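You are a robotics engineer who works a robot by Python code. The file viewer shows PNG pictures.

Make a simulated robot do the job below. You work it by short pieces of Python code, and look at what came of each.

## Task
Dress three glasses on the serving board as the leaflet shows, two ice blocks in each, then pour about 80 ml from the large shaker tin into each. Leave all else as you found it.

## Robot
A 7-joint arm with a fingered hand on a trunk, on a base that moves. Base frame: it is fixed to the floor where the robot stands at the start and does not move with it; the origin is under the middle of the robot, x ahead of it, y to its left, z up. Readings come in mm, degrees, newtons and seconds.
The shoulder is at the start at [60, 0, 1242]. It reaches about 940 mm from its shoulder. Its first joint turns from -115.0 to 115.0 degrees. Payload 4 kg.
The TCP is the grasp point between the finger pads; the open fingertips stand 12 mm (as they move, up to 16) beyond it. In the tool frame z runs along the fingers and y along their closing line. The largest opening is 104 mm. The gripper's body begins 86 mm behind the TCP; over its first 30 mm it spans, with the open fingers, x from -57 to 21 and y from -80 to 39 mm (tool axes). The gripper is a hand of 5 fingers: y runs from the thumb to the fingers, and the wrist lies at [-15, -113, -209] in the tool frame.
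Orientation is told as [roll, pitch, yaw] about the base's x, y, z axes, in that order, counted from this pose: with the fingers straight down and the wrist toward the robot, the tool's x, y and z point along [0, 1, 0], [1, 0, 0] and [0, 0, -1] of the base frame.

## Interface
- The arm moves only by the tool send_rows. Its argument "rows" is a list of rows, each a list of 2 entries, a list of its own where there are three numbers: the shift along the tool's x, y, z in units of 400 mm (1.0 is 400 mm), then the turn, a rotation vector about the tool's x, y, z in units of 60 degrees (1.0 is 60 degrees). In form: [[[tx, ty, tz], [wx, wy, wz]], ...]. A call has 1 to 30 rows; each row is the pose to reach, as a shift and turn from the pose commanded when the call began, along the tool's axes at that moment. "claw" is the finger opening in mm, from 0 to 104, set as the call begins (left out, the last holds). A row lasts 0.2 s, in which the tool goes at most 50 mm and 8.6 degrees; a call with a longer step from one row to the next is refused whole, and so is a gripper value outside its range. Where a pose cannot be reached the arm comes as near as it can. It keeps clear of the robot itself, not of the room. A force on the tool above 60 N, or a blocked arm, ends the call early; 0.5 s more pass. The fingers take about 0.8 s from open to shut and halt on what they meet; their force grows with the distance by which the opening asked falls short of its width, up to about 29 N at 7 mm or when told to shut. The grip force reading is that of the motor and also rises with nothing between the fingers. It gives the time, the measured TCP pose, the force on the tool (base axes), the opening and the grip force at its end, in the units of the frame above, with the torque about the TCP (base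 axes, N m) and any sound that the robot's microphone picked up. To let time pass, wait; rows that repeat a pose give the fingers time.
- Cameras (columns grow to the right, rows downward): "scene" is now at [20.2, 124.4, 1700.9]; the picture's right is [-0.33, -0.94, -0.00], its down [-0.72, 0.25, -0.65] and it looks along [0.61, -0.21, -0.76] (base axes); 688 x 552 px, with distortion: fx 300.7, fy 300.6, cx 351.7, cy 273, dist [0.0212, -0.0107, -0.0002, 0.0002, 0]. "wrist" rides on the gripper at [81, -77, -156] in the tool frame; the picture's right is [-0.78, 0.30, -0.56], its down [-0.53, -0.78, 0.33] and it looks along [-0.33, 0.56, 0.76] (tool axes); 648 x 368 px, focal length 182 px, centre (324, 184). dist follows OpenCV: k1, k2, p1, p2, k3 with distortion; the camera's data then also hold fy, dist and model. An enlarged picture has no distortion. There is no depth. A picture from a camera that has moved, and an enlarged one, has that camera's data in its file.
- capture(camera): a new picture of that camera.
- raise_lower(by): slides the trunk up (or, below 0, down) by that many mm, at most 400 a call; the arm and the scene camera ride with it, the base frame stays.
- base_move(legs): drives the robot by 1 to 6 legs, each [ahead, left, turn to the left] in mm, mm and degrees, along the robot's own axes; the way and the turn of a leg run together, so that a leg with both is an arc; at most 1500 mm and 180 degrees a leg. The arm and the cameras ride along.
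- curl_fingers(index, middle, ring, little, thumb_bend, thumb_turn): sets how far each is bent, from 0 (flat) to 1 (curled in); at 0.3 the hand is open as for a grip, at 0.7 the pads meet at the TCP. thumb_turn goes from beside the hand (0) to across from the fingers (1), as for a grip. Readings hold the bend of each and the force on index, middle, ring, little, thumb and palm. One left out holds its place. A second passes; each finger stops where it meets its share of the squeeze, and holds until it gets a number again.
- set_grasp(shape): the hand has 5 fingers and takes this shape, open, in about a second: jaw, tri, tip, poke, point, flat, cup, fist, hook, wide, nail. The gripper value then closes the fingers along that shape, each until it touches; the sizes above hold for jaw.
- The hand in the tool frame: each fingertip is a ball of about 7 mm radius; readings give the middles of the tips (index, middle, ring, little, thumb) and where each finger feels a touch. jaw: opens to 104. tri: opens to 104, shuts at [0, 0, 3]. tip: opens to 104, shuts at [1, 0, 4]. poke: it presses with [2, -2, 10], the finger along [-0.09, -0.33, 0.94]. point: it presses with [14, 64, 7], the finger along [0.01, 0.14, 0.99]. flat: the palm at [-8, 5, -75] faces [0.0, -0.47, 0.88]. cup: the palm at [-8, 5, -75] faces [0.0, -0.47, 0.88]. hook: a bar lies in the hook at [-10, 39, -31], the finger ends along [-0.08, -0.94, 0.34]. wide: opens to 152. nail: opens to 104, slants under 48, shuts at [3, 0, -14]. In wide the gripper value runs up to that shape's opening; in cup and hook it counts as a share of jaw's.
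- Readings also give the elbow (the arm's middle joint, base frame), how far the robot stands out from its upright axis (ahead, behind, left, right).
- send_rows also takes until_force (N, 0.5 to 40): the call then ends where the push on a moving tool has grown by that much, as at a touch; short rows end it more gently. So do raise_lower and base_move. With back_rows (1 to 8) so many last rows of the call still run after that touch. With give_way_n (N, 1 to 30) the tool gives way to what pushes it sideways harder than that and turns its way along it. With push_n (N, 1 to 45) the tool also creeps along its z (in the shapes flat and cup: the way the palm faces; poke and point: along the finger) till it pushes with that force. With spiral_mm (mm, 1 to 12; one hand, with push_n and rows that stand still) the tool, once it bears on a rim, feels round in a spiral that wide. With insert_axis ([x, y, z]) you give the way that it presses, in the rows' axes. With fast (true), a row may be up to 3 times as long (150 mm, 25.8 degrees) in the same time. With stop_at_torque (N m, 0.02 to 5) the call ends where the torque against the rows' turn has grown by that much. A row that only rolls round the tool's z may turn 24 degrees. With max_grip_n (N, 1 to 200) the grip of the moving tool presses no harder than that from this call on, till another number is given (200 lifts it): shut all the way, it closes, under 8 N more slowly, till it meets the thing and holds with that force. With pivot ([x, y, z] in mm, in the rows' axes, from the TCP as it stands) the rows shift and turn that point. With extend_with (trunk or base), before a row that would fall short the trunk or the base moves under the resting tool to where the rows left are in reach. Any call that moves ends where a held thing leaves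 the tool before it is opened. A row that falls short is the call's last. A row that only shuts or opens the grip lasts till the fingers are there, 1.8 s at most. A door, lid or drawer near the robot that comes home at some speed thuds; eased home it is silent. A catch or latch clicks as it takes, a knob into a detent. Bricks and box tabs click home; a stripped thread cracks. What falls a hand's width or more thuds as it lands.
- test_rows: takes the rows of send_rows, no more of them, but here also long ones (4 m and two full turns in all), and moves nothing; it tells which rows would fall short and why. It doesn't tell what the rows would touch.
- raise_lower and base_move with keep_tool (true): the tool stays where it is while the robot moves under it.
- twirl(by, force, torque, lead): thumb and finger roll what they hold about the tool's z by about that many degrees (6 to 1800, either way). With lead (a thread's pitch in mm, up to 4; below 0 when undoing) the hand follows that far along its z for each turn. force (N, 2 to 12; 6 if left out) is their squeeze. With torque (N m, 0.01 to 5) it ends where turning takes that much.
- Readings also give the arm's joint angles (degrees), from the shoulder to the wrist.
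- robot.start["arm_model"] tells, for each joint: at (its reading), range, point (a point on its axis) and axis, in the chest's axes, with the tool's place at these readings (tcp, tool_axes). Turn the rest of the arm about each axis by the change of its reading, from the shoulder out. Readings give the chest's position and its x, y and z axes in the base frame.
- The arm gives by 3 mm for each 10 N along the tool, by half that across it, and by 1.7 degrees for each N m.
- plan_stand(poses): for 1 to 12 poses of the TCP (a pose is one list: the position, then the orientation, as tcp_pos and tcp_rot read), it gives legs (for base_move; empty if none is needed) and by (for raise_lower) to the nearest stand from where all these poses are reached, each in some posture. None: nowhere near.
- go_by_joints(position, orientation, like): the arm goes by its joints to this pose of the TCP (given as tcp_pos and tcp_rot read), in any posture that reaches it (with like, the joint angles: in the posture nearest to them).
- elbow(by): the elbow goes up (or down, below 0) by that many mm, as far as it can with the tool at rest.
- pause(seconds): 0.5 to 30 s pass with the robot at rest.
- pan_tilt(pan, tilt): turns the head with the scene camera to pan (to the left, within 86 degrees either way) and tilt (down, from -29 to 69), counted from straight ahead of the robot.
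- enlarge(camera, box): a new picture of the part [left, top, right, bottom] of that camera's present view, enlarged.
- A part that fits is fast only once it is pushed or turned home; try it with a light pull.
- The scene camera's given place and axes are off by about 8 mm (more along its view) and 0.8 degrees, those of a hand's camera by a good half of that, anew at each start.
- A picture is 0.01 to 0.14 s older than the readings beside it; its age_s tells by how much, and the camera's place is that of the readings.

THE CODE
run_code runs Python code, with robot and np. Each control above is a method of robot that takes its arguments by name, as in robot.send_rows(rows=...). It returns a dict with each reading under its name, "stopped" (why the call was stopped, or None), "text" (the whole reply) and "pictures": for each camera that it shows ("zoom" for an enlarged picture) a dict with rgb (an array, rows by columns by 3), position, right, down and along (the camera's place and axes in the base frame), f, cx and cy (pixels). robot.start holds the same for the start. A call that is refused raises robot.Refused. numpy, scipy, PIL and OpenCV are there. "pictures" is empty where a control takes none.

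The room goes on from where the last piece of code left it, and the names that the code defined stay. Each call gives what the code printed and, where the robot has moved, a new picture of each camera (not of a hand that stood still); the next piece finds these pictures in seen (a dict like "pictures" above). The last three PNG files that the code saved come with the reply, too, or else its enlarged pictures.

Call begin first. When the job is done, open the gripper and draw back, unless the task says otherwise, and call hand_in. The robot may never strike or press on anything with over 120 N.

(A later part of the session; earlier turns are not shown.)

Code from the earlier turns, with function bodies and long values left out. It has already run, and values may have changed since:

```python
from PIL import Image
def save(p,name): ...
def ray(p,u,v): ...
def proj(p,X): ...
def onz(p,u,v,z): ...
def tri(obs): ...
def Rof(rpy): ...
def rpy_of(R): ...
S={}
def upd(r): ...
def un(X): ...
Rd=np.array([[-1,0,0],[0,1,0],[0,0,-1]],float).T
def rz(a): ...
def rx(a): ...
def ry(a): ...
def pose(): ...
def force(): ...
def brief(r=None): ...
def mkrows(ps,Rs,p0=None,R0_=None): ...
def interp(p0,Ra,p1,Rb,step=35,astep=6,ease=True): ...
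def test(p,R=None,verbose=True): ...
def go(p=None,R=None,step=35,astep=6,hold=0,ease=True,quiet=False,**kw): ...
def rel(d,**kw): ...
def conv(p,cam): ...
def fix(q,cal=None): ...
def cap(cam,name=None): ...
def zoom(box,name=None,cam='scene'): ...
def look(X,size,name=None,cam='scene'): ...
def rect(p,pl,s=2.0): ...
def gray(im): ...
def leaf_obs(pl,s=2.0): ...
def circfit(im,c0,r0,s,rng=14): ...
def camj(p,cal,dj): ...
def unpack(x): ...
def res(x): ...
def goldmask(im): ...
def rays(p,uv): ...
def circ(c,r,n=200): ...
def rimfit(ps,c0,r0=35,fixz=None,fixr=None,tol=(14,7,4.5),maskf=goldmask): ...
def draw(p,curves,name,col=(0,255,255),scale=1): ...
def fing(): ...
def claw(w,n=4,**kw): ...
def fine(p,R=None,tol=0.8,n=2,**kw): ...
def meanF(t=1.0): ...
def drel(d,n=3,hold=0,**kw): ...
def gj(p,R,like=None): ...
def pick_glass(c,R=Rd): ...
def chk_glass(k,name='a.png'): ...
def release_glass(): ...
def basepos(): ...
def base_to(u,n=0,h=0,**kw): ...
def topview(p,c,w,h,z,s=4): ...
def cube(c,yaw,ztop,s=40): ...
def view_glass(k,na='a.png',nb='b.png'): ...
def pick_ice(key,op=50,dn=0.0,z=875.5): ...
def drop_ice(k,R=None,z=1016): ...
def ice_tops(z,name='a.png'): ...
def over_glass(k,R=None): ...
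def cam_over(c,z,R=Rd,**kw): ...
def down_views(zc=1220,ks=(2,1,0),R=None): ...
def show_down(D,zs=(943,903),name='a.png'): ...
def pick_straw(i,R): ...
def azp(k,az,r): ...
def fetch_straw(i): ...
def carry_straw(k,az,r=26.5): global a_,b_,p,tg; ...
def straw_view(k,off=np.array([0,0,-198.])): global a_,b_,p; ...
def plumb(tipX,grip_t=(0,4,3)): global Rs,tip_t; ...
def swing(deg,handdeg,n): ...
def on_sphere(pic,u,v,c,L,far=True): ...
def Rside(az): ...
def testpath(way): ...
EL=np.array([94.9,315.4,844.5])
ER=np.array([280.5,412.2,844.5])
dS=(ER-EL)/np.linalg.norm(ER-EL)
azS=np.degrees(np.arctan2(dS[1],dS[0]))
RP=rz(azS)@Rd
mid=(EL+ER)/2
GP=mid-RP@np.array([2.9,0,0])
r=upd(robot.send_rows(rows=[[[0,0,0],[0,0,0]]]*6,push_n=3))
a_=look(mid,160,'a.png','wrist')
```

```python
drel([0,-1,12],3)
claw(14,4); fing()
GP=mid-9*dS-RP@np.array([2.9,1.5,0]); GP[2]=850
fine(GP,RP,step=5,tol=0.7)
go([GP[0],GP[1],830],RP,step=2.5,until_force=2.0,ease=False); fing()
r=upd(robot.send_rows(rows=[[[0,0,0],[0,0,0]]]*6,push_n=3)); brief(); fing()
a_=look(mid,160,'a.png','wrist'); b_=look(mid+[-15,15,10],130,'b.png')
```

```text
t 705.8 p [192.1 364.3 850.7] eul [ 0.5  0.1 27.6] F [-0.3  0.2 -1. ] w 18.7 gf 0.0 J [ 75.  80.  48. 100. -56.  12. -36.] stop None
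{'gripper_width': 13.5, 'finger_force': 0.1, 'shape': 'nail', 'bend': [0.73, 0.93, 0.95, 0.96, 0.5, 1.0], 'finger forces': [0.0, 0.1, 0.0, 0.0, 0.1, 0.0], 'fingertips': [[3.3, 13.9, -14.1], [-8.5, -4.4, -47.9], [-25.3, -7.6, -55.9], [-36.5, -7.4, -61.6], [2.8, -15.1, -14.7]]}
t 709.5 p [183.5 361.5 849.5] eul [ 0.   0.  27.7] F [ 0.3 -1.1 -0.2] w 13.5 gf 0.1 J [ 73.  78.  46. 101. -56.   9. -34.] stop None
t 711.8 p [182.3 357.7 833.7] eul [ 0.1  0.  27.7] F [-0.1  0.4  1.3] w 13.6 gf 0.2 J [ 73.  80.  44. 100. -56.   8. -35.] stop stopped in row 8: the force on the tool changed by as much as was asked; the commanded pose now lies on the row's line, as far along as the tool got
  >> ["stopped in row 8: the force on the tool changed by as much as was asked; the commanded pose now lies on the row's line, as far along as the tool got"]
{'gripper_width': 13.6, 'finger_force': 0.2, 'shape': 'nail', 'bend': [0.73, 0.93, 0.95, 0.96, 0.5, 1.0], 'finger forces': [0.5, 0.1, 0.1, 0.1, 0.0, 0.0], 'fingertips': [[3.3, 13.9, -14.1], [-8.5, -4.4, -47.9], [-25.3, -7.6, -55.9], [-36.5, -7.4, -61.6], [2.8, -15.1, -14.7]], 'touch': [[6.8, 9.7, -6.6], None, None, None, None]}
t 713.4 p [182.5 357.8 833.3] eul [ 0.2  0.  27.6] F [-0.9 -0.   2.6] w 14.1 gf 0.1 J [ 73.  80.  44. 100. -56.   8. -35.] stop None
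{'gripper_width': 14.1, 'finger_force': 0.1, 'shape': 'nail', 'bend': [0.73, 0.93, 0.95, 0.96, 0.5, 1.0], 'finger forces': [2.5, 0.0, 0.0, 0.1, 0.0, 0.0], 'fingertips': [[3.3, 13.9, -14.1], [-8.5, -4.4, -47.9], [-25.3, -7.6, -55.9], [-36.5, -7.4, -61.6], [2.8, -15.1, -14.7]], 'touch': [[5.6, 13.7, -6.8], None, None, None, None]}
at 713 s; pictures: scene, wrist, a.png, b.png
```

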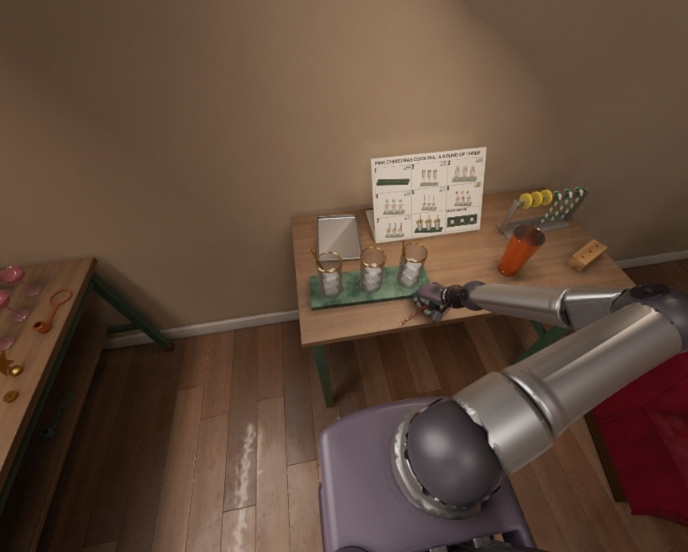

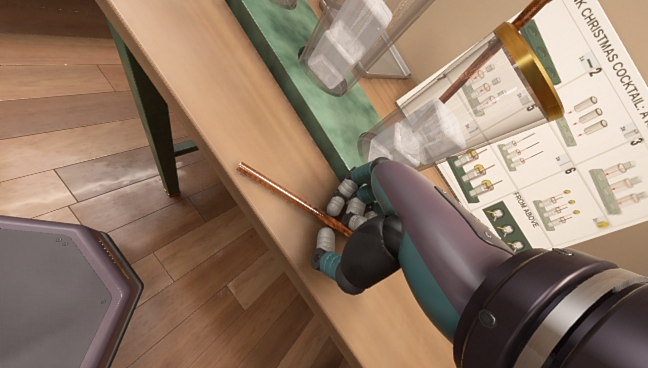

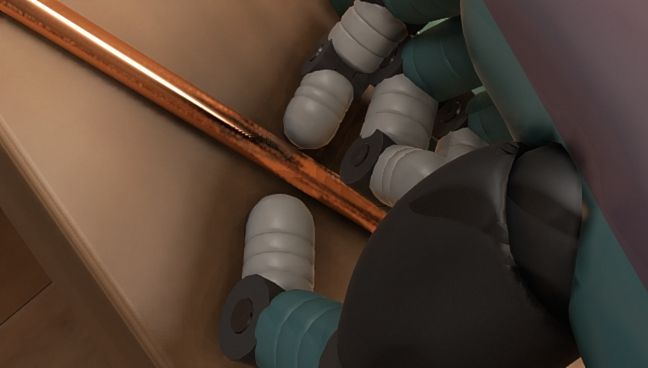

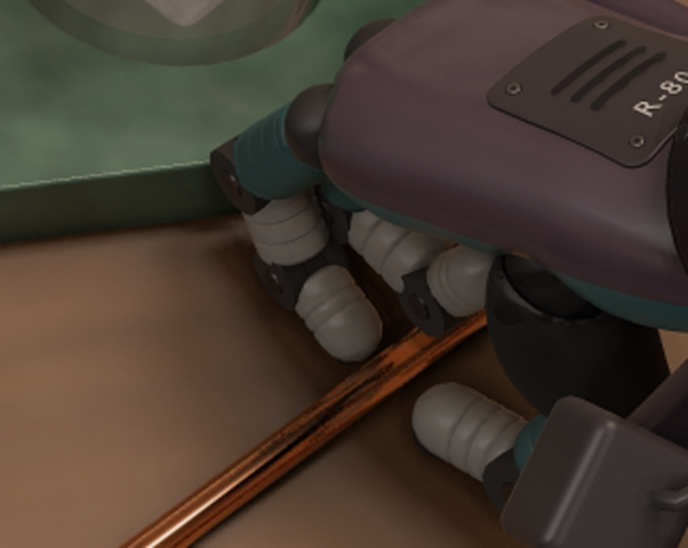

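```python
r=upd(robot.send_rows(rows=[[[0,0,0],[0,0,0]]]*8,push_n=3,claw=0,max_grip_n=5)); brief(); fing()
a_=look(mid,160,'a.png','wrist')
drel([0,-2,16],2,2); fing(); upd(robot.pause(seconds=1)); fing()
p,Rr=pose()
a_=look(p+Rr@[3,0,-10],160,'c.png','wrist'); b_=look(mid+[0,0,10],260,'b.png')
```

```text
t 715.8 p [183.7 359.1 834.1] eul [ 0.1  0.  27.6] F [1.1 0.1 2.8] w 4.9 gf 5.1 J [ 73.  80.  44. 100. -56.   8. -35.] stop None
{'gripper_width': 4.9, 'finger_force': 5.1, 'shape': 'nail', 'bend': [0.76, 1.0, 1.0, 1.0, 0.5, 1.0], 'finger forces': [6.8, 0.0, 0.1, 0.1, 3.9, 0.0], 'fingertips': [[4.3, 7.9, -14.9], [-8.2, -2.8, -57.0], [-25.2, -6.5, -64.6], [-36.5, -5.7, -69.3], [3.6, -11.8, -16.1]], 'touch': [[3.4, 4.7, -9.3], None, None, None, [2.9, -5.5, -13.3]]}
t 716.8 p [182.2 355.8 846.4] eul [ 0.1  0.  27.6] F [-0.9 -0.  -0.9] w 4.2 gf 4.4 J [ 74.  78.  45. 102. -56.   8. -35.] stop None
{'gripper_width': 4.2, 'finger_force': 4.4, 'shape': 'nail', 'bend': [0.75, 1.0, 1.0, 1.0, 0.5, 1.0], 'finger forces': [3.1, 0.0, 0.0, 0.0, 2.9, 0.0], 'fingertips': [[3.4, 7.4, -14.0], [-8.2, -2.8, -57.0], [-25.2, -6.5, -64.6], [-36.5, -5.7, -69.3], [3.6, -11.8, -16.1]], 'touch': [[1.7, 1.9, -9.9], None, None, None, [3.1, -5.1, -13.0]]}
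{'gripper_width': 4.2, 'finger_force': 4.5, 'shape': 'nail', 'bend': [0.75, 1.0, 1.0, 1.0, 0.5, 1.0], 'finger forces': [3.0, 0.0, 0.1, 0.1, 2.9, 0.0], 'fingertips': [[3.4, 7.4, -14.0], [-8.2, -2.8, -57.0], [-25.2, -6.5, -64.6], [-36.5, -5.7, -69.3], [3.6, -11.8, -16.1]], 'touch': [[1.5, 2.2, -11.3], None, None, None, [2.8, -5.1, -13.9]]}
at 718 s; pictures: scene, wrist, a.png, c.png, b.png
```

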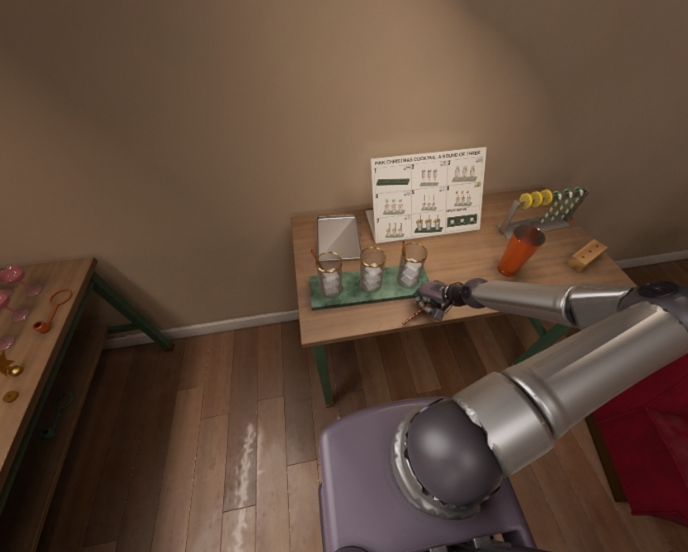

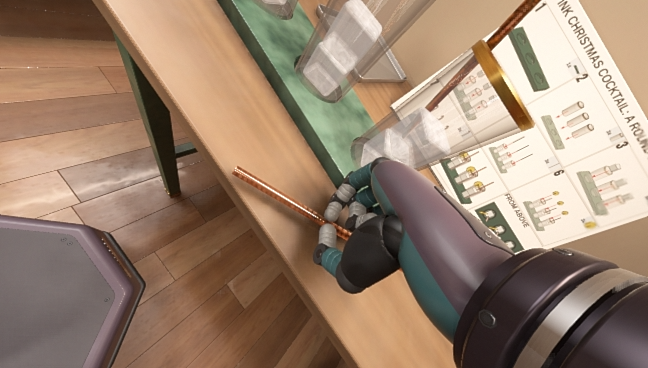

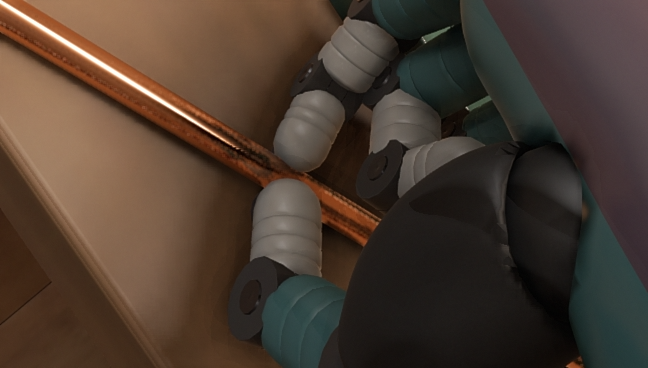

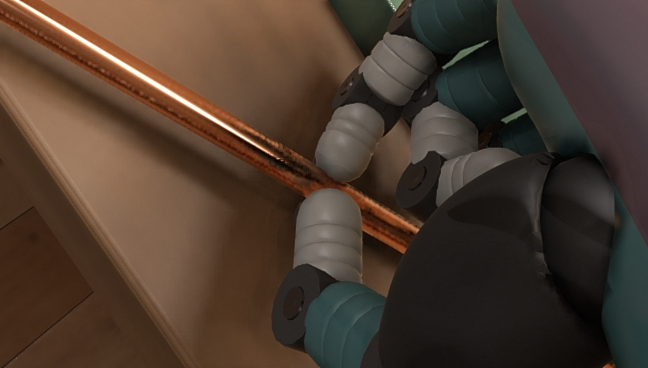

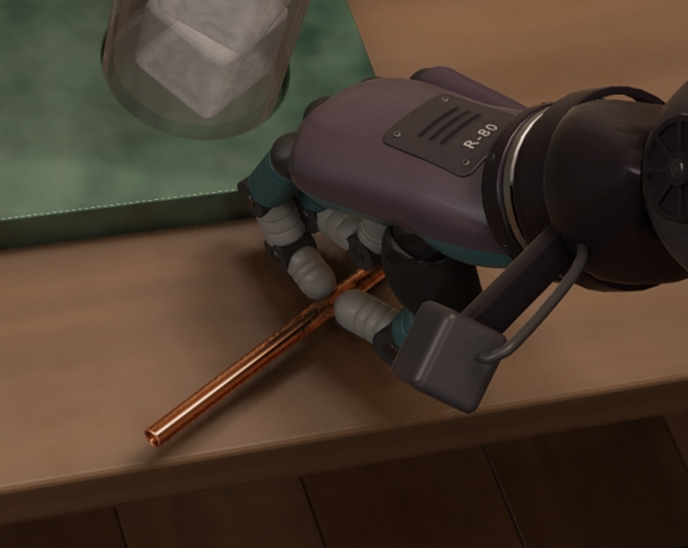

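```python
drel([0,0,6],2)
p,_=pose()
go([345,p[1]+8,p[2]],RP,step=10); fing()
go([345,470,p[2]],RP,step=10); fing()
p,Rr=pose(); a_=look(p+Rr@[3,0,-10],160,'c.png','wrist')
go([345,470,830],RP,step=2.5,until_force=1.5,ease=False); fing()
b_=look([345,470,850],300,'b.png')
```

```text
t 718.6 p [183.5 355.7 851.9] eul [ 0.1  0.  27.6] F [-0.3  0.9 -0.4] w 4.2 gf 4.9 J [ 74.  77.  46. 102. -55.   9. -34.] stop None
t 722.9 p [344.  363.3 853.3] eul [ 0.1  0.  27.6] F [-0.3 -0.1 -0.7] w 3.6 gf 4.8 J [ 86.  90.  62.  77. -47.  38. -62.] stop None
{'gripper_width': 3.6, 'finger_force': 4.8, 'shape': 'nail', 'bend': [0.76, 1.0, 1.0, 1.0, 0.5, 1.0], 'finger forces': [3.9, 0.0, 0.0, 0.1, 4.0, 0.0], 'fingertips': [[3.4, 7.4, -14.0], [-8.2, -2.8, -57.0], [-24.4, -4.9, -63.6], [-36.5, -5.7, -69.3], [3.6, -11.8, -16.1]], 'touch': [[1.4, 1.1, -10.2], None, None, None, [2.4, -6.1, -10.7]]}
t 726.0 p [347.4 471.5 852.3] eul [-0.3 -0.2 27.7] F [-0.5  0.6 -1.4] w 3.6 gf 5.2 J [ 68.  94.  64.  56. -43.  43. -63.] stop None
{'gripper_width': 3.6, 'finger_force': 5.2, 'shape': 'nail', 'bend': [0.76, 1.0, 1.0, 1.0, 0.5, 1.0], 'finger forces': [4.1, 0.0, 0.0, 0.1, 4.0, 0.0], 'fingertips': [[3.4, 7.4, -14.0], [-8.2, -2.8, -57.0], [-24.4, -4.9, -63.6], [-36.5, -5.7, -69.3], [3.6, -11.8, -16.1]], 'touch': [[1.1, 0.8, -9.9], None, None, None, [2.1, -6.0, -11.5]]}
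t 728.3 p [343.4 470.4 834.9] eul [-0.   0.2 27.6] F [0.2 0.3 0.7] w 2.5 gf 4.2 J [ 68.  97.  66.  54. -45.  44. -64.] stop stopped in row 9: the force on the tool changed by as much as was asked; the commanded pose now lies on the row's line, as far along as the tool got
  >> ["stopped in row 9: the force on the tool changed by as much as was asked; the commanded pose now lies on the row's line, as far along as the tool got"]
{'gripper_width': 2.5, 'finger_force': 4.2, 'shape': 'nail', 'bend': [0.76, 1.0, 1.0, 1.0, 0.5, 1.0], 'finger forces': [3.8, 0.0, 0.0, 0.0, 4.9, 0.1], 'fingertips': [[3.4, 7.4, -14.0], [-8.2, -2.8, -57.0], [-24.4, -4.9, -63.6], [-36.5, -5.7, -69.3], [3.7, -10.4, -13.9]], 'touch': [[0.9, 0.9, -9.1], None, None, None, [1.7, -6.0, -10.1]]}
at 728 s; pictures: scene, wrist, c.png, b.png
```

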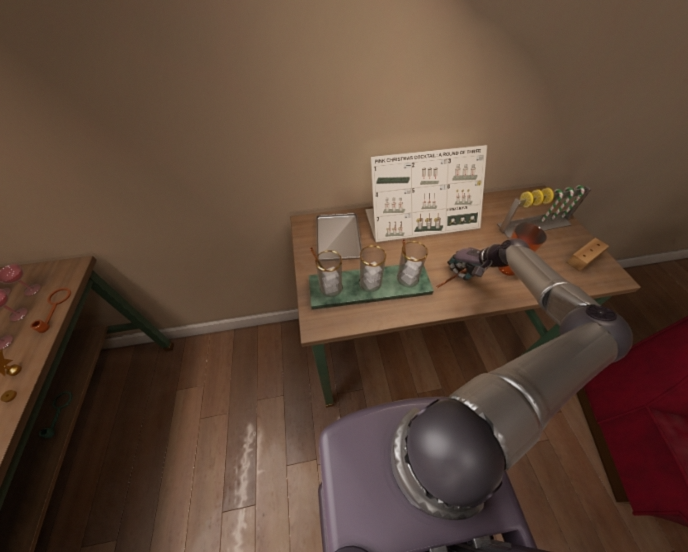

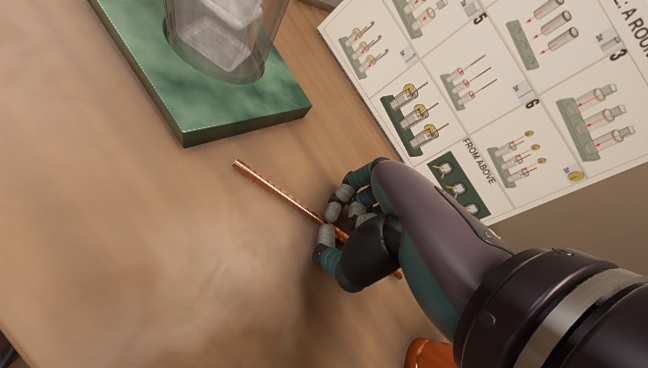

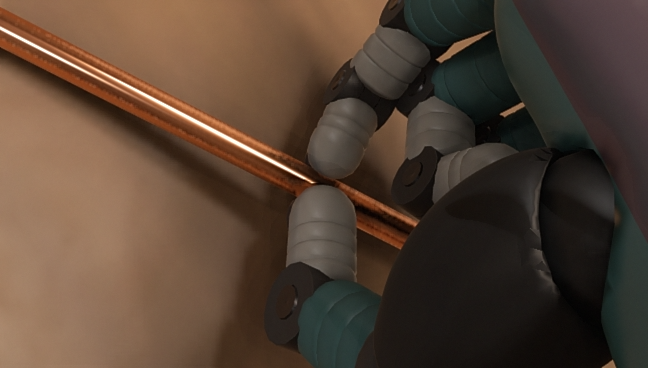

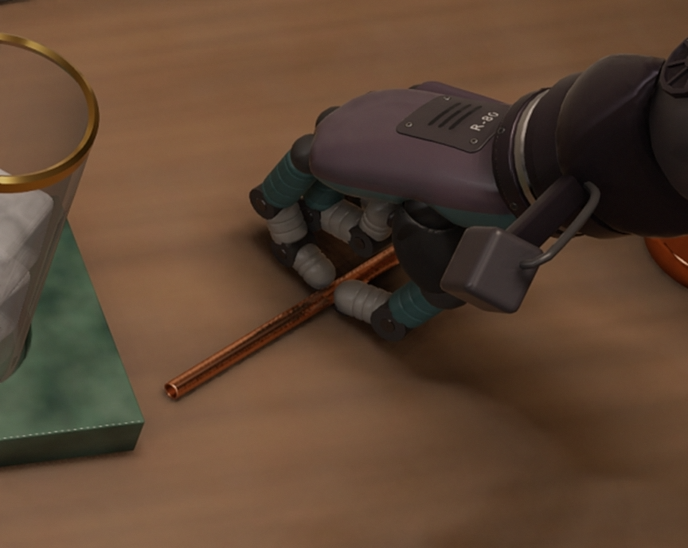

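```python
claw(17,5); fing()
drel([0,0,5],2); drel(27*dS,5,1)
p,Rr=pose()
a_=look(p+Rr@[3,0,-10],160,'a.png','wrist')
r=upd(robot.send_rows(rows=[[[0,0,0],[0,0,0]]]*10,push_n=3)); brief(); fing()
r=upd(robot.send_rows(rows=[[[0,0,0],[0,0,0]]]*8,push_n=3,claw=0,max_grip_n=5)); brief(); fing()
drel([0,0,16],2,2); fing(); upd(robot.pause(seconds=1)); fing()
p,Rr=pose()
a_=look(p+Rr@[3,0,-10],200,'c.png','wrist'); b_=look([345,470,850],300,'b.png')
```

```text
{'gripper_width': 18.5, 'finger_force': 0.1, 'shape': 'nail', 'bend': [0.73, 0.93, 0.95, 0.96, 0.5, 1.0], 'finger forces': [0.1, 0.0, 0.1, 0.0, 0.0, 0.0], 'fingertips': [[3.7, 16.4, -14.1], [-6.8, -4.7, -48.3], [-25.4, -6.8, -56.3], [-36.1, -8.0, -61.2], [1.6, -17.6, -14.6]]}
t 731.4 p [343.2 469.6 839.9] eul [-0.   0.2 27.6] F [-0.7  0.5  1. ] w 18.5 gf 0.1 J [ 68.  96.  66.  55. -45.  43. -63.] stop None
t 732.7 p [368.1 481.7 841.6] eul [ 0.   0.2 27.5] F [ 0.8 -0.1 -0.3] w 18.5 gf 0.1 J [ 65.  98.  68.  45. -43.  48. -68.] stop None
t 734.9 p [368.6 482.1 831.7] eul [ 0.1  0.3 27.6] F [-1.7  1.   3.5] w 18.3 gf 0.0 J [ 65.  99.  68.  44. -43.  48. -69.] stop None
{'gripper_width': 18.3, 'finger_force': 0.0, 'shape': 'nail', 'bend': [0.73, 0.93, 0.95, 0.96, 0.5, 1.0], 'finger forces': [4.2, 0.1, 0.0, 0.0, 0.1, 0.0], 'fingertips': [[3.7, 16.4, -14.1], [-6.8, -4.7, -48.3], [-25.4, -6.8, -56.3], [-36.4, -9.3, -61.2], [1.6, -17.6, -14.6]], 'touch': [[5.9, 15.8, -7.2], None, None, None, None]}
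t 736.9 p [368.5 482.2 833.7] eul [ 0.   0.3 27.6] F [-1.8 -0.   3.6] w 2.5 gf 5.0 J [ 64.  99.  68.  44. -43.  48. -69.] stop None
{'gripper_width': 2.5, 'finger_force': 5.0, 'shape': 'nail', 'bend': [0.76, 0.98, 1.0, 1.0, 0.5, 1.0], 'finger forces': [7.6, 0.0, 0.0, 0.0, 5.0, 0.1], 'fingertips': [[3.6, 5.2, -13.6], [-8.1, -4.2, -55.7], [-23.8, -7.5, -62.0], [-36.0, -8.5, -67.6], [2.9, -12.3, -16.4]], 'touch': [[4.1, 2.5, -9.0], None, None, None, [2.3, -7.2, -11.7]]}
t 738.5 p [367.8 482.8 849.9] eul [ 0.   0.3 27.6] F [-0.4  0.2 -0.7] w 1.3 gf 5.0 J [ 65.  97.  67.  46. -42.  48. -67.] stop None
{'gripper_width': 1.3, 'finger_force': 5.0, 'shape': 'nail', 'bend': [0.76, 1.0, 1.0, 1.0, 0.5, 1.0], 'finger forces': [3.6, 0.1, 0.0, 0.1, 3.4, 0.1], 'fingertips': [[3.7, 5.4, -12.7], [-7.8, -2.6, -56.4], [-25.1, -5.0, -64.1], [-35.7, -6.2, -69.0], [1.7, -12.1, -15.1]], 'touch': [[0.8, -0.4, -10.0], None, None, None, [2.3, -7.0, -11.2]]}
{'gripper_width': 1.3, 'finger_force': 5.3, 'shape': 'nail', 'bend': [0.76, 1.0, 1.0, 1.0, 0.5, 1.0], 'finger forces': [3.6, 0.0, 0.1, 0.0, 3.4, 0.0], 'fingertips': [[3.7, 5.4, -12.7], [-7.8, -2.6, -56.4], [-25.1, -5.0, -64.1], [-35.7, -6.2, -69.0], [1.7, -12.1, -15.1]], 'touch': [[2.0, -0.4, -8.5], None, None, None, [1.8, -6.9, -10.8]]}
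at 740 s; pictures: scene, wrist, a.png, c.png, b.png
```

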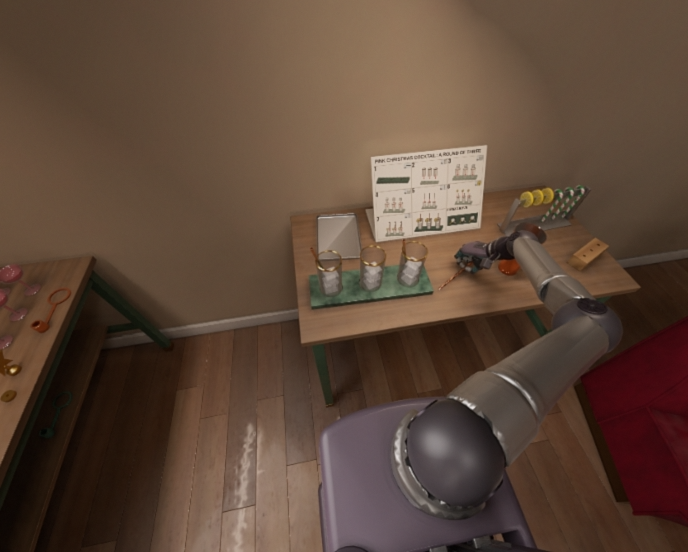

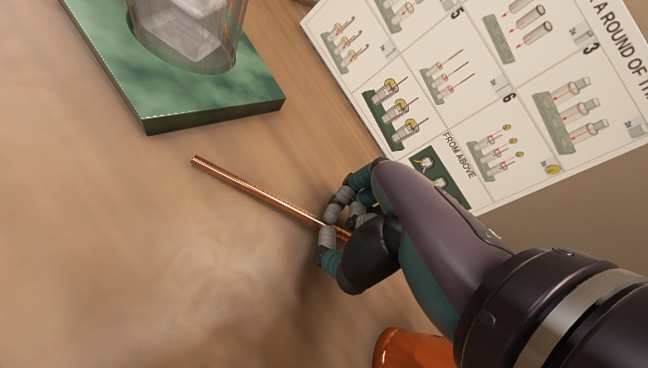

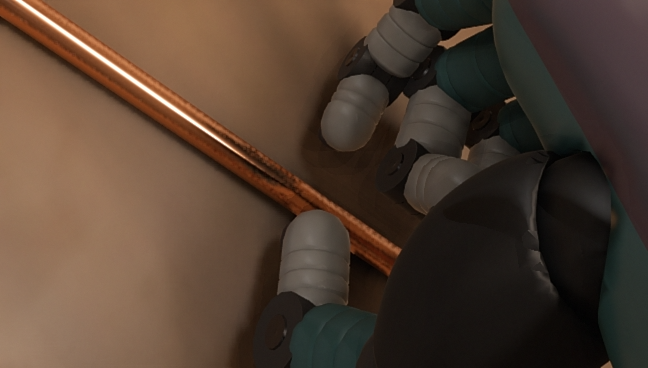

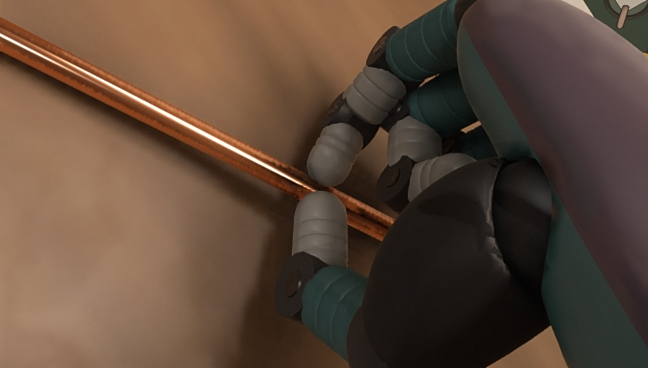

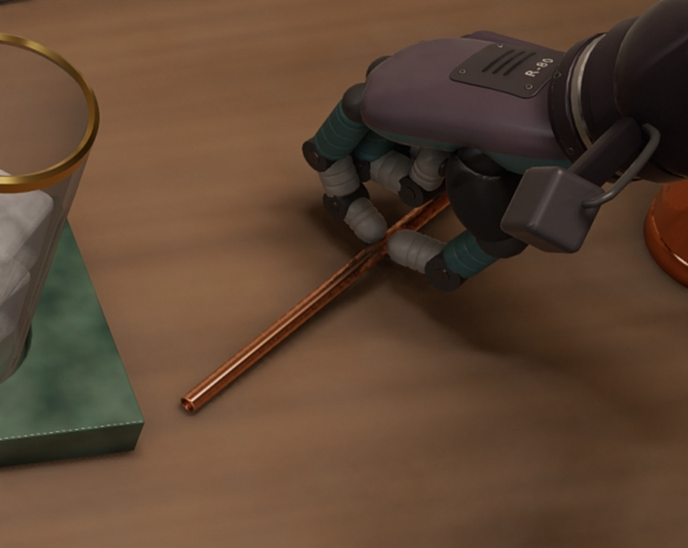

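```python
fz=zoom([160,135,250,190],'a.png','wrist'); w=cap('wrist')
X,e=tri([(b_,188,403),(w,193,159)]); print(X,e,Rr.T@(X-p))
n1=look(p+Rr@[3,0,-10],70,'c.png','wrist'); s1=look(p+Rr@[3,0,-10],100,'b.png')
```

```text
[255.9 419.6 844. ] [0.4 0.4] [128.5  -4.3   6.6]
at 740 s; pictures: a.png, c.png, b.png
```

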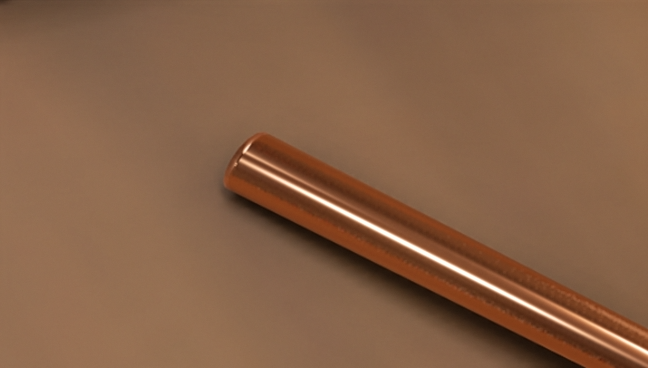

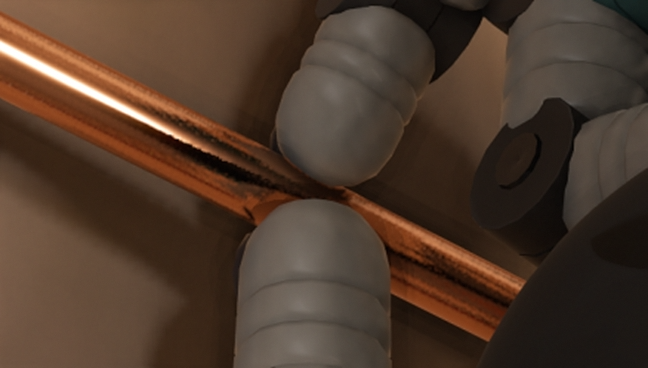

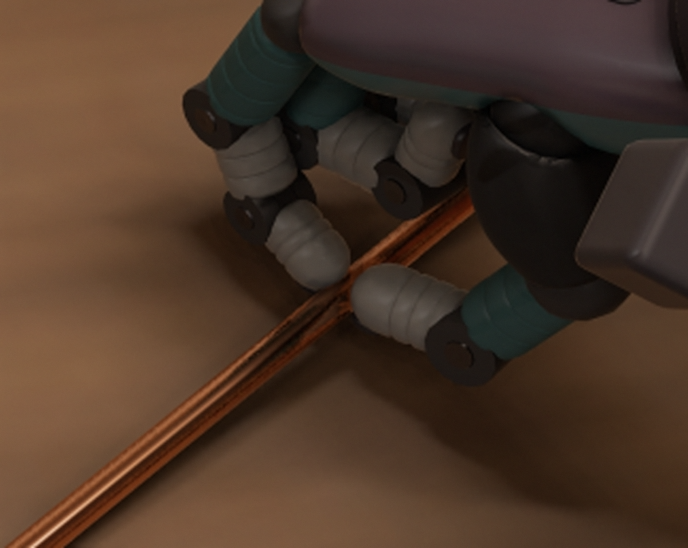

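```python
go([p[0],p[1],830],RP,step=2.5,until_force=1.5,ease=False)
claw(17,5); drel([0,0,25],4); upd(robot.pause(seconds=1.5))
go([320,455,905],RP,step=12,quiet=True)
w=look([340,465,844.5],520,None,'wrist'); s=look([340,465,844.5],330,None)
Image.fromarray(np.hstack([topview(x,(330,460),240,160,844.5,3) for x in (w,s)])).save('a.png')
```

```text
t 741.6 p [366.9 483.3 835.2] eul [ 0.   0.3 27.6] F [0.5 1.  0.5] w 2.0 gf 4.6 J [ 64.  98.  67.  44. -42.  48. -69.] stop stopped in row 8: the force on the tool changed by as much as was asked; the commanded pose now lies on the row's line, as far along as the tool got
  >> ["stopped in row 8: the force on the tool changed by as much as was asked; the commanded pose now lies on the row's line, as far along as the tool got"]
t 744.5 p [368.  482.2 859.8] eul [ 0.1 -0.2 27.6] F [-0.3  0.5 -0.3] w 17.3 gf 0.1 J [ 66.  95.  66.  48. -42.  47. -67.] stop None
at 748 s; pictures: scene, wrist, a.png
```

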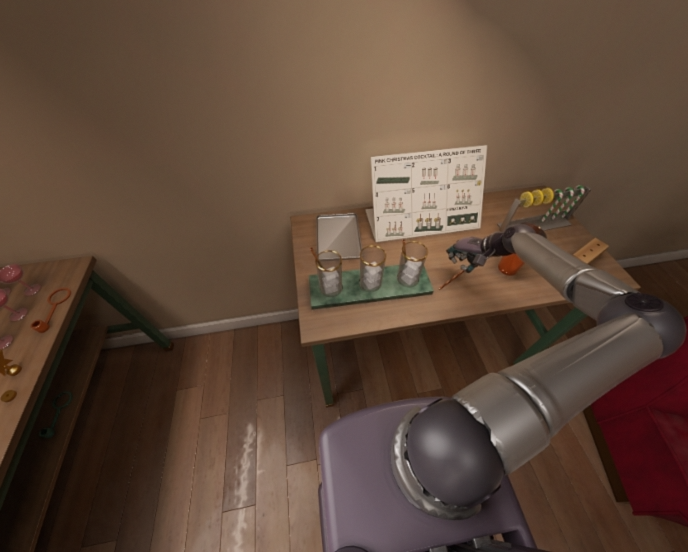

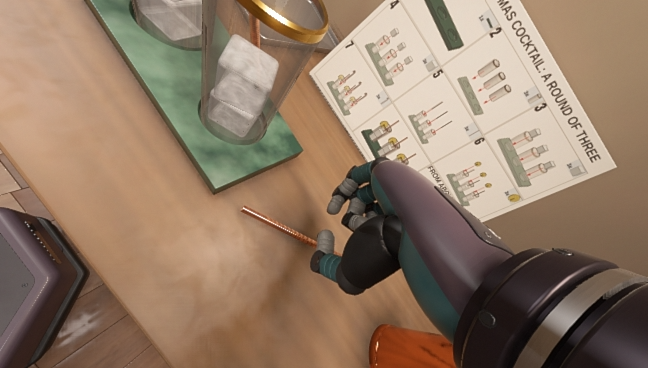

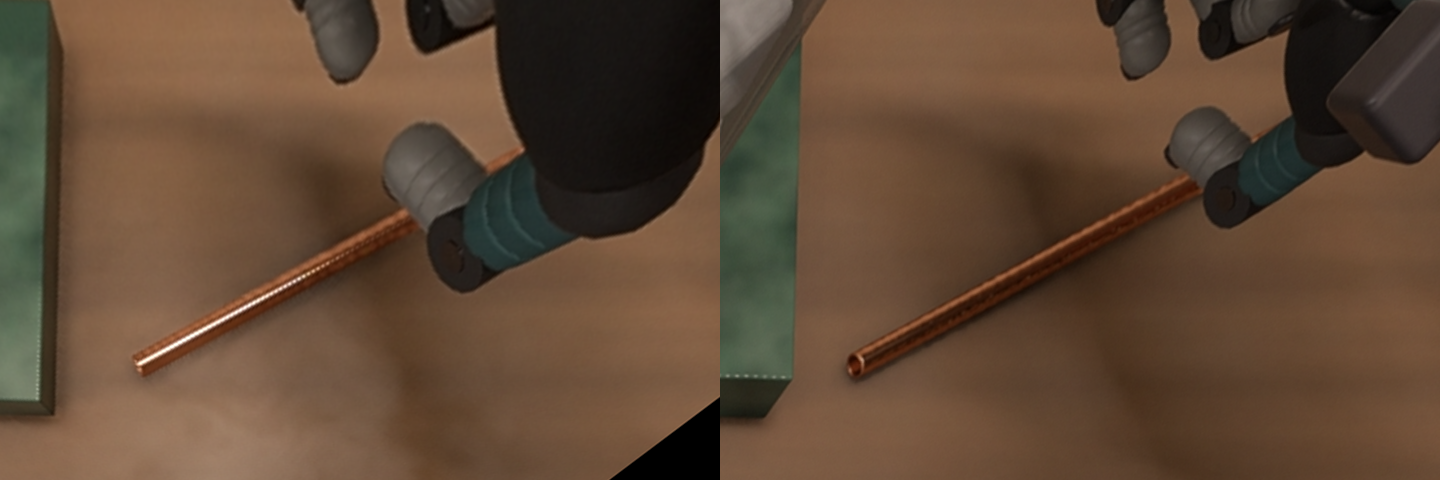

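```python
EL=np.array([255.7,418.2,844.5]); azS=28.2; dS=np.array([np.cos(np.radians(azS)),np.sin(np.radians(azS)),0]); RP=rz(azS)@Rd
GP=EL+55*dS-RP@np.array([2.9,0,0]); GP[2]=848
fine(GP,RP,step=8,tol=0.8)
go([GP[0],GP[1],830],RP,step=2.5,until_force=1.5,ease=False,quiet=True)
r=upd(robot.send_rows(rows=[[[0,0,0],[0,0,0]]]*6,push_n=3)); brief()
a_=look(EL+55*dS,160,'a.png','wrist')
r=upd(robot.send_rows(rows=[[[0,0,0],[0,0,0]]]*8,push_n=3,claw=0,max_grip_n=4)); fing()
drel([0,0,23],4,1); fing()
if S['finger forces'][0]>1:
    drel([-42,11,0],8,1); fing()
    drel([0,0,-6],3,1); fing()
p,Rr=pose()
a_=look(p+Rr@[3,0,-10],260,'c.png','wrist'); b_=look([290,450,850],300,'b.png')
```

```text
t 751.0 p [307.  444.9 847.6] eul [ 0.1  0.2 28. ] F [0.1 0.3 1.2] w 17.3 gf 0.1 J [ 72.  94.  62.  68. -47.  36. -58.] stop None
t 753.2 p [307.  446.5 831.6] eul [ 0.1  0.2 28. ] F [-0.9 -0.2  1.5] w 17.2 gf 0.0 J [ 72.  95.  62.  66. -47.  36. -59.] stop stopped in row 8: the force on the tool changed by as much as was asked; the commanded pose now lies on the row's line, as far along as the tool got
  >> ["stopped in row 8: the force on the tool changed by as much as was asked; the commanded pose now lies on the row's line, as far along as the tool got"]
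t 754.8 p [307.2 446.3 831.9] eul [ 0.1  0.2 28. ] F [-0.1 -0.1  2.8] w 17.1 gf 0.0 J [ 72.  95.  62.  66. -47.  36. -59.] stop None
{'gripper_width': 4.9, 'finger_force': 4.6, 'shape': 'nail', 'bend': [0.76, 0.98, 1.0, 1.0, 0.5, 1.0], 'finger forces': [4.7, 0.0, 0.0, 0.1, 3.0, 0.0], 'fingertips': [[3.8, 7.0, -14.5], [-8.5, -3.1, -55.6], [-25.4, -6.8, -61.3], [-36.3, -5.4, -67.7], [3.1, -11.7, -15.7]], 'touch': [[3.5, 4.5, -9.8], None, None, None, [2.4, -5.9, -12.7]]}
t 758.8 p [306.3 445.  854.5] eul [ 0.1  0.2 28. ] F [ 0.3  0.3 -0.4] w 4.8 gf 4.1 J [ 72.  92.  62.  68. -46.  36. -58.] stop None
{'gripper_width': 4.8, 'finger_force': 4.1, 'shape': 'nail', 'bend': [0.76, 0.98, 1.0, 1.0, 0.5, 1.0], 'finger forces': [1.9, 0.1, 0.0, 0.0, 2.3, 0.1], 'fingertips': [[4.1, 8.0, -14.5], [-8.5, -3.1, -55.6], [-25.4, -6.8, -61.3], [-36.3, -5.4, -67.7], [3.1, -11.7, -15.7]], 'touch': [[1.5, 0.9, -10.1], None, None, None, [2.1, -5.7, -10.3]]}
t 760.9 p [265.  456.5 853.3] eul [ 0.1  0.2 28. ] F [ 0.4 -0.3 -0.9] w 2.6 gf 4.7 J [ 70.  90.  59.  73. -47.  31. -52.] stop None
{'gripper_width': 2.6, 'finger_force': 4.7, 'shape': 'nail', 'bend': [0.76, 0.98, 1.0, 1.0, 0.5, 1.0], 'finger forces': [3.4, 0.1, 0.0, 0.0, 3.8, 0.1], 'fingertips': [[4.5, 6.9, -13.7], [-8.5, -3.1, -55.6], [-25.4, -6.8, -61.3], [-36.3, -5.4, -67.7], [1.8, -11.7, -14.8]], 'touch': [[1.2, 1.4, -8.8], None, None, None, [-0.2, -5.5, -8.4]]}
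t 761.8 p [265.3 457.5 852.9] eul [ 0.1  0.1 27.9] F [ 1.1 -1.1  6.9] w 3.7 gf 3.8 J [ 69.  90.  59.  73. -47.  31. -52.] stop None
{'gripper_width': 3.7, 'finger_force': 3.8, 'shape': 'nail', 'bend': [0.76, 0.98, 1.0, 1.0, 0.5, 1.0], 'finger forces': [4.7, 0.1, 0.0, 0.1, 7.4, 0.1], 'fingertips': [[4.5, 6.9, -13.7], [-8.5, -3.1, -55.6], [-25.4, -6.8, -61.3], [-36.3, -5.4, -67.7], [2.7, -11.6, -15.1]], 'touch': [[1.9, 0.5, -9.8], None, None, None, [1.7, -6.4, -10.3]]}
at 762 s; pictures: scene, wrist, a.png, c.png, b.png
```

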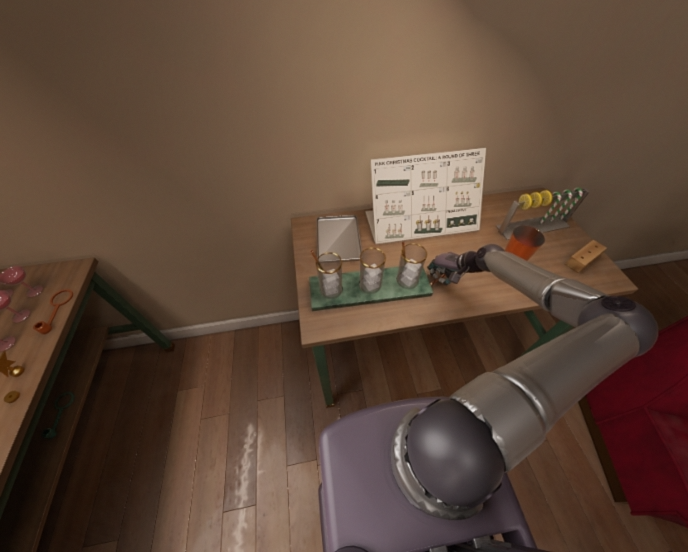

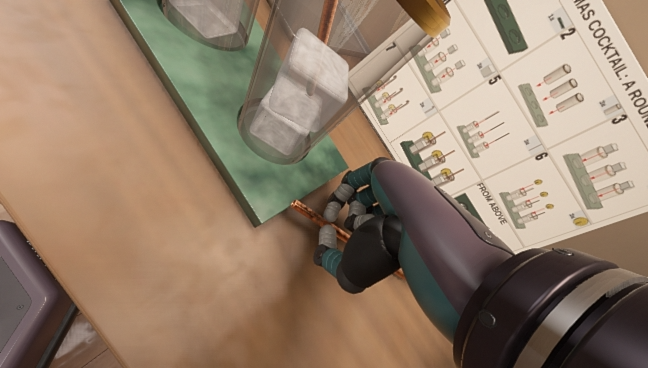

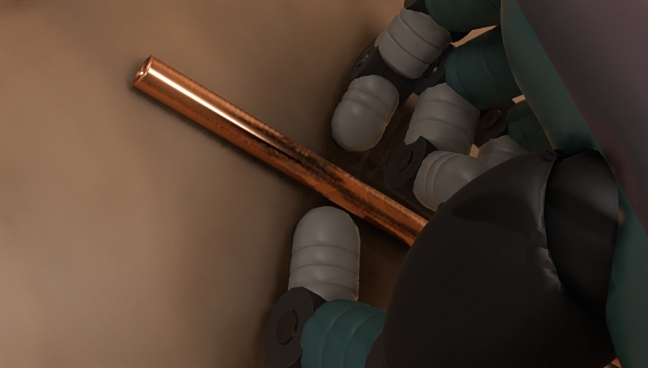

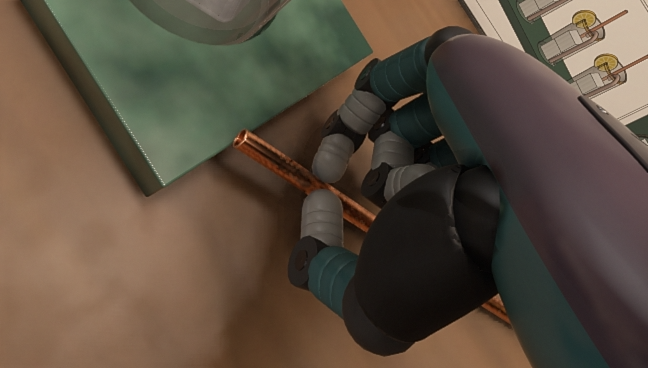

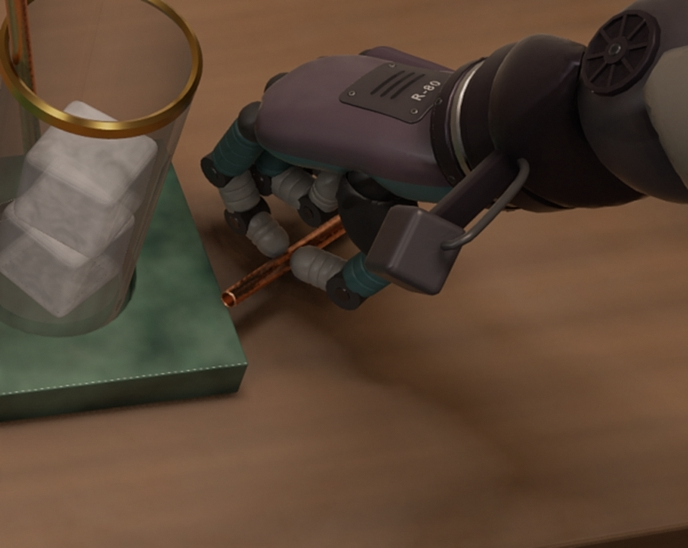

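```python
print(tri([(b_,229,299),(a_,241,139)]))
drel([0,0,10],3,1); fing()
drel([-10,-1,0],4,1); fing()
drel([0,0,-10],10,until_force=0.9); fing()
p,Rr=pose()
a_=look(p+Rr@[3,0,-10],260,'c.png','wrist'); b_=look([290,450,850],300,'b.png')
```

```text
(array([228.6, 435.3, 864.2]), array([0.4, 0.4]))
t 762.8 p [265.3 457.  857.8] eul [ 0.1  0.2 28. ] F [ 0.2  0.6 -0.3] w 2.7 gf 3.9 J [ 70.  90.  59.  73. -47.  31. -52.] stop None
{'gripper_width': 2.7, 'finger_force': 3.9, 'shape': 'nail', 'bend': [0.75, 0.98, 1.0, 1.0, 0.5, 1.0], 'finger forces': [3.1, 0.1, 0.0, 0.0, 3.5, 0.0], 'fingertips': [[4.5, 6.9, -13.7], [-8.5, -3.1, -55.6], [-25.4, -6.8, -61.3], [-36.3, -5.4, -67.7], [2.7, -11.6, -15.1]], 'touch': [[2.1, 2.1, -9.4], None, None, None, [0.5, -6.6, -9.4]]}
t 764.0 p [254.4 456.3 857.7] eul [ 0.1  0.2 28. ] F [-0.5  0.1 -1.2] w 2.8 gf 3.6 J [ 69.  89.  58.  75. -47.  29. -50.] stop None
{'gripper_width': 2.8, 'finger_force': 3.6, 'shape': 'nail', 'bend': [0.76, 0.98, 1.0, 1.0, 0.5, 1.0], 'finger forces': [3.0, 0.0, 0.0, 0.1, 3.4, 0.0], 'fingertips': [[4.5, 6.9, -13.7], [-8.5, -3.1, -55.6], [-25.4, -6.8, -61.3], [-36.3, -5.4, -67.7], [2.7, -11.6, -15.1]], 'touch': [[1.3, 1.3, -9.8], None, None, None, [0.6, -6.0, -8.9]]}
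t 765.9 p [255.3 455.2 853.7] eul [ 0.   0.2 28. ] F [-0.2 -0.3  0.1] w 3.4 gf 4.4 J [ 69.  89.  58.  75. -47.  29. -50.] stop stopped in row 7: the force on the tool changed by as much as was asked; the commanded pose now lies on the row's line, as far along as the tool got
{'gripper_width': 3.4, 'finger_force': 4.4, 'shape': 'nail', 'bend': [0.76, 0.98, 1.0, 1.0, 0.5, 1.0], 'finger forces': [3.2, 0.1, 0.1, 0.0, 3.9, 0.1], 'fingertips': [[4.5, 6.9, -13.7], [-8.5, -3.1, -55.6], [-25.4, -6.8, -61.3], [-36.3, -5.4, -67.7], [2.7, -11.6, -15.1]], 'touch': [[2.1, 1.0, -10.6], None, None, None, [0.1, -6.3, -9.9]]}
at 766 s; pictures: scene, wrist, c.png, b.png
```

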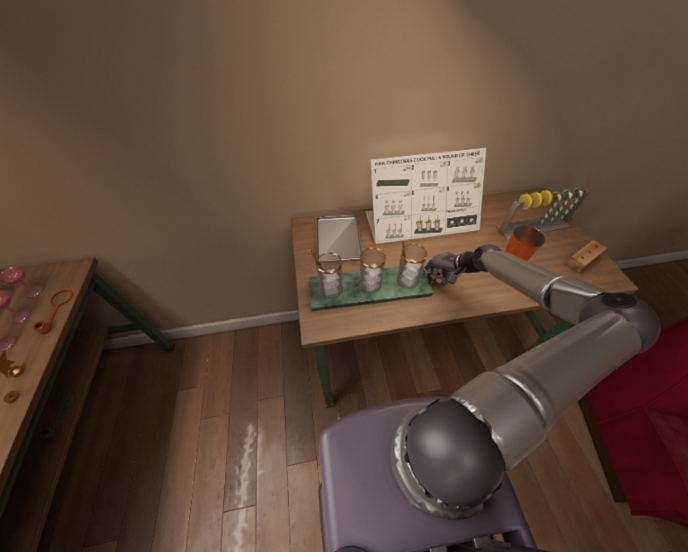

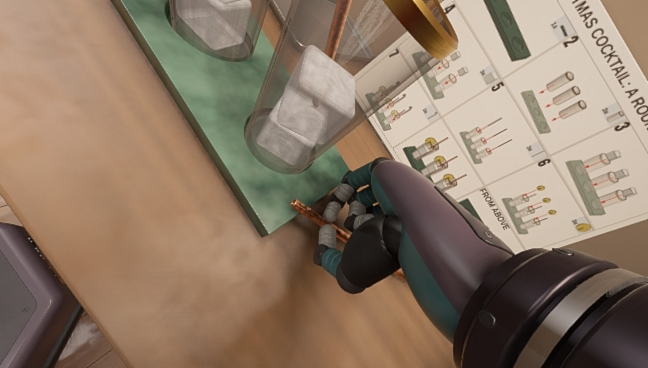

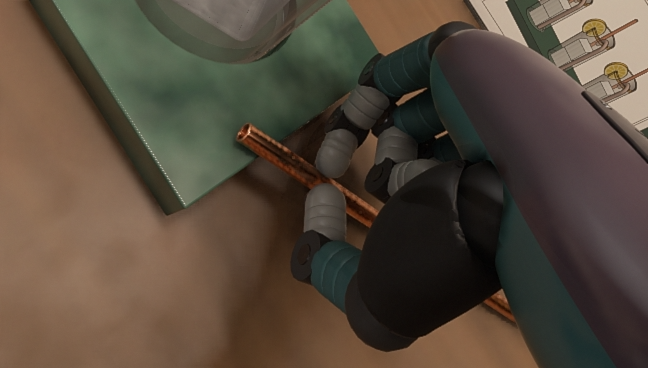

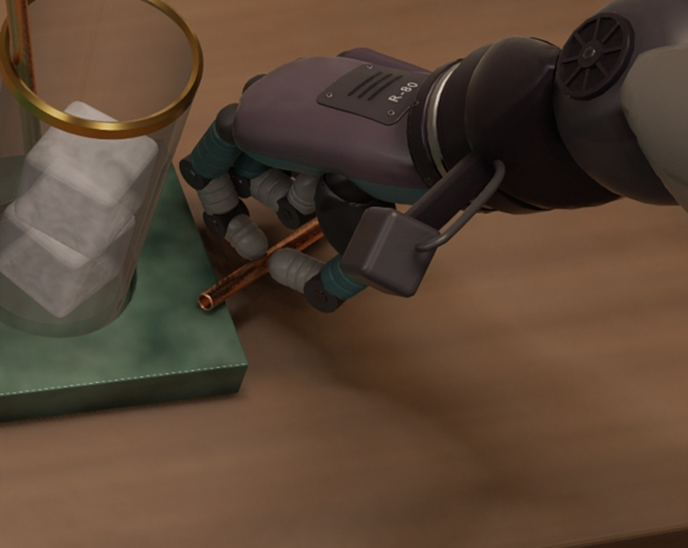

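```python
claw(16,5); upd(robot.pause(seconds=1)); fing()
a_=look(p+Rr@[3,0,-10],260,'c.png','wrist')
drel([8,0,25],4); go([330,420,960],RP,step=12,quiet=True)
upd(robot.set_grasp(shape='tri')); claw(22,3,max_grip_n=30)
w=look([310,470,855],520,'a.png','wrist'); s=look([310,470,855],300,'b.png')
```

```text
{'gripper_width': 16.4, 'finger_force': 0.1, 'shape': 'nail', 'bend': [0.73, 0.93, 0.95, 0.96, 0.5, 1.0], 'finger forces': [0.0, 0.0, 0.0, 0.0, 0.0, 0.1], 'fingertips': [[3.6, 14.6, -14.5], [-8.9, -3.9, -47.6], [-25.0, -8.1, -56.1], [-36.0, -8.3, -62.2], [2.4, -16.2, -14.5]]}
t 770.1 p [262.7 455.8 878.2] eul [ 0.1  0.2 28. ] F [1.  0.1 1.1] w 16.4 gf 0.0 J [ 70.  87.  59.  75. -46.  31. -50.] stop None
at 776 s; pictures: scene, wrist, c.png, a.png, b.png
```

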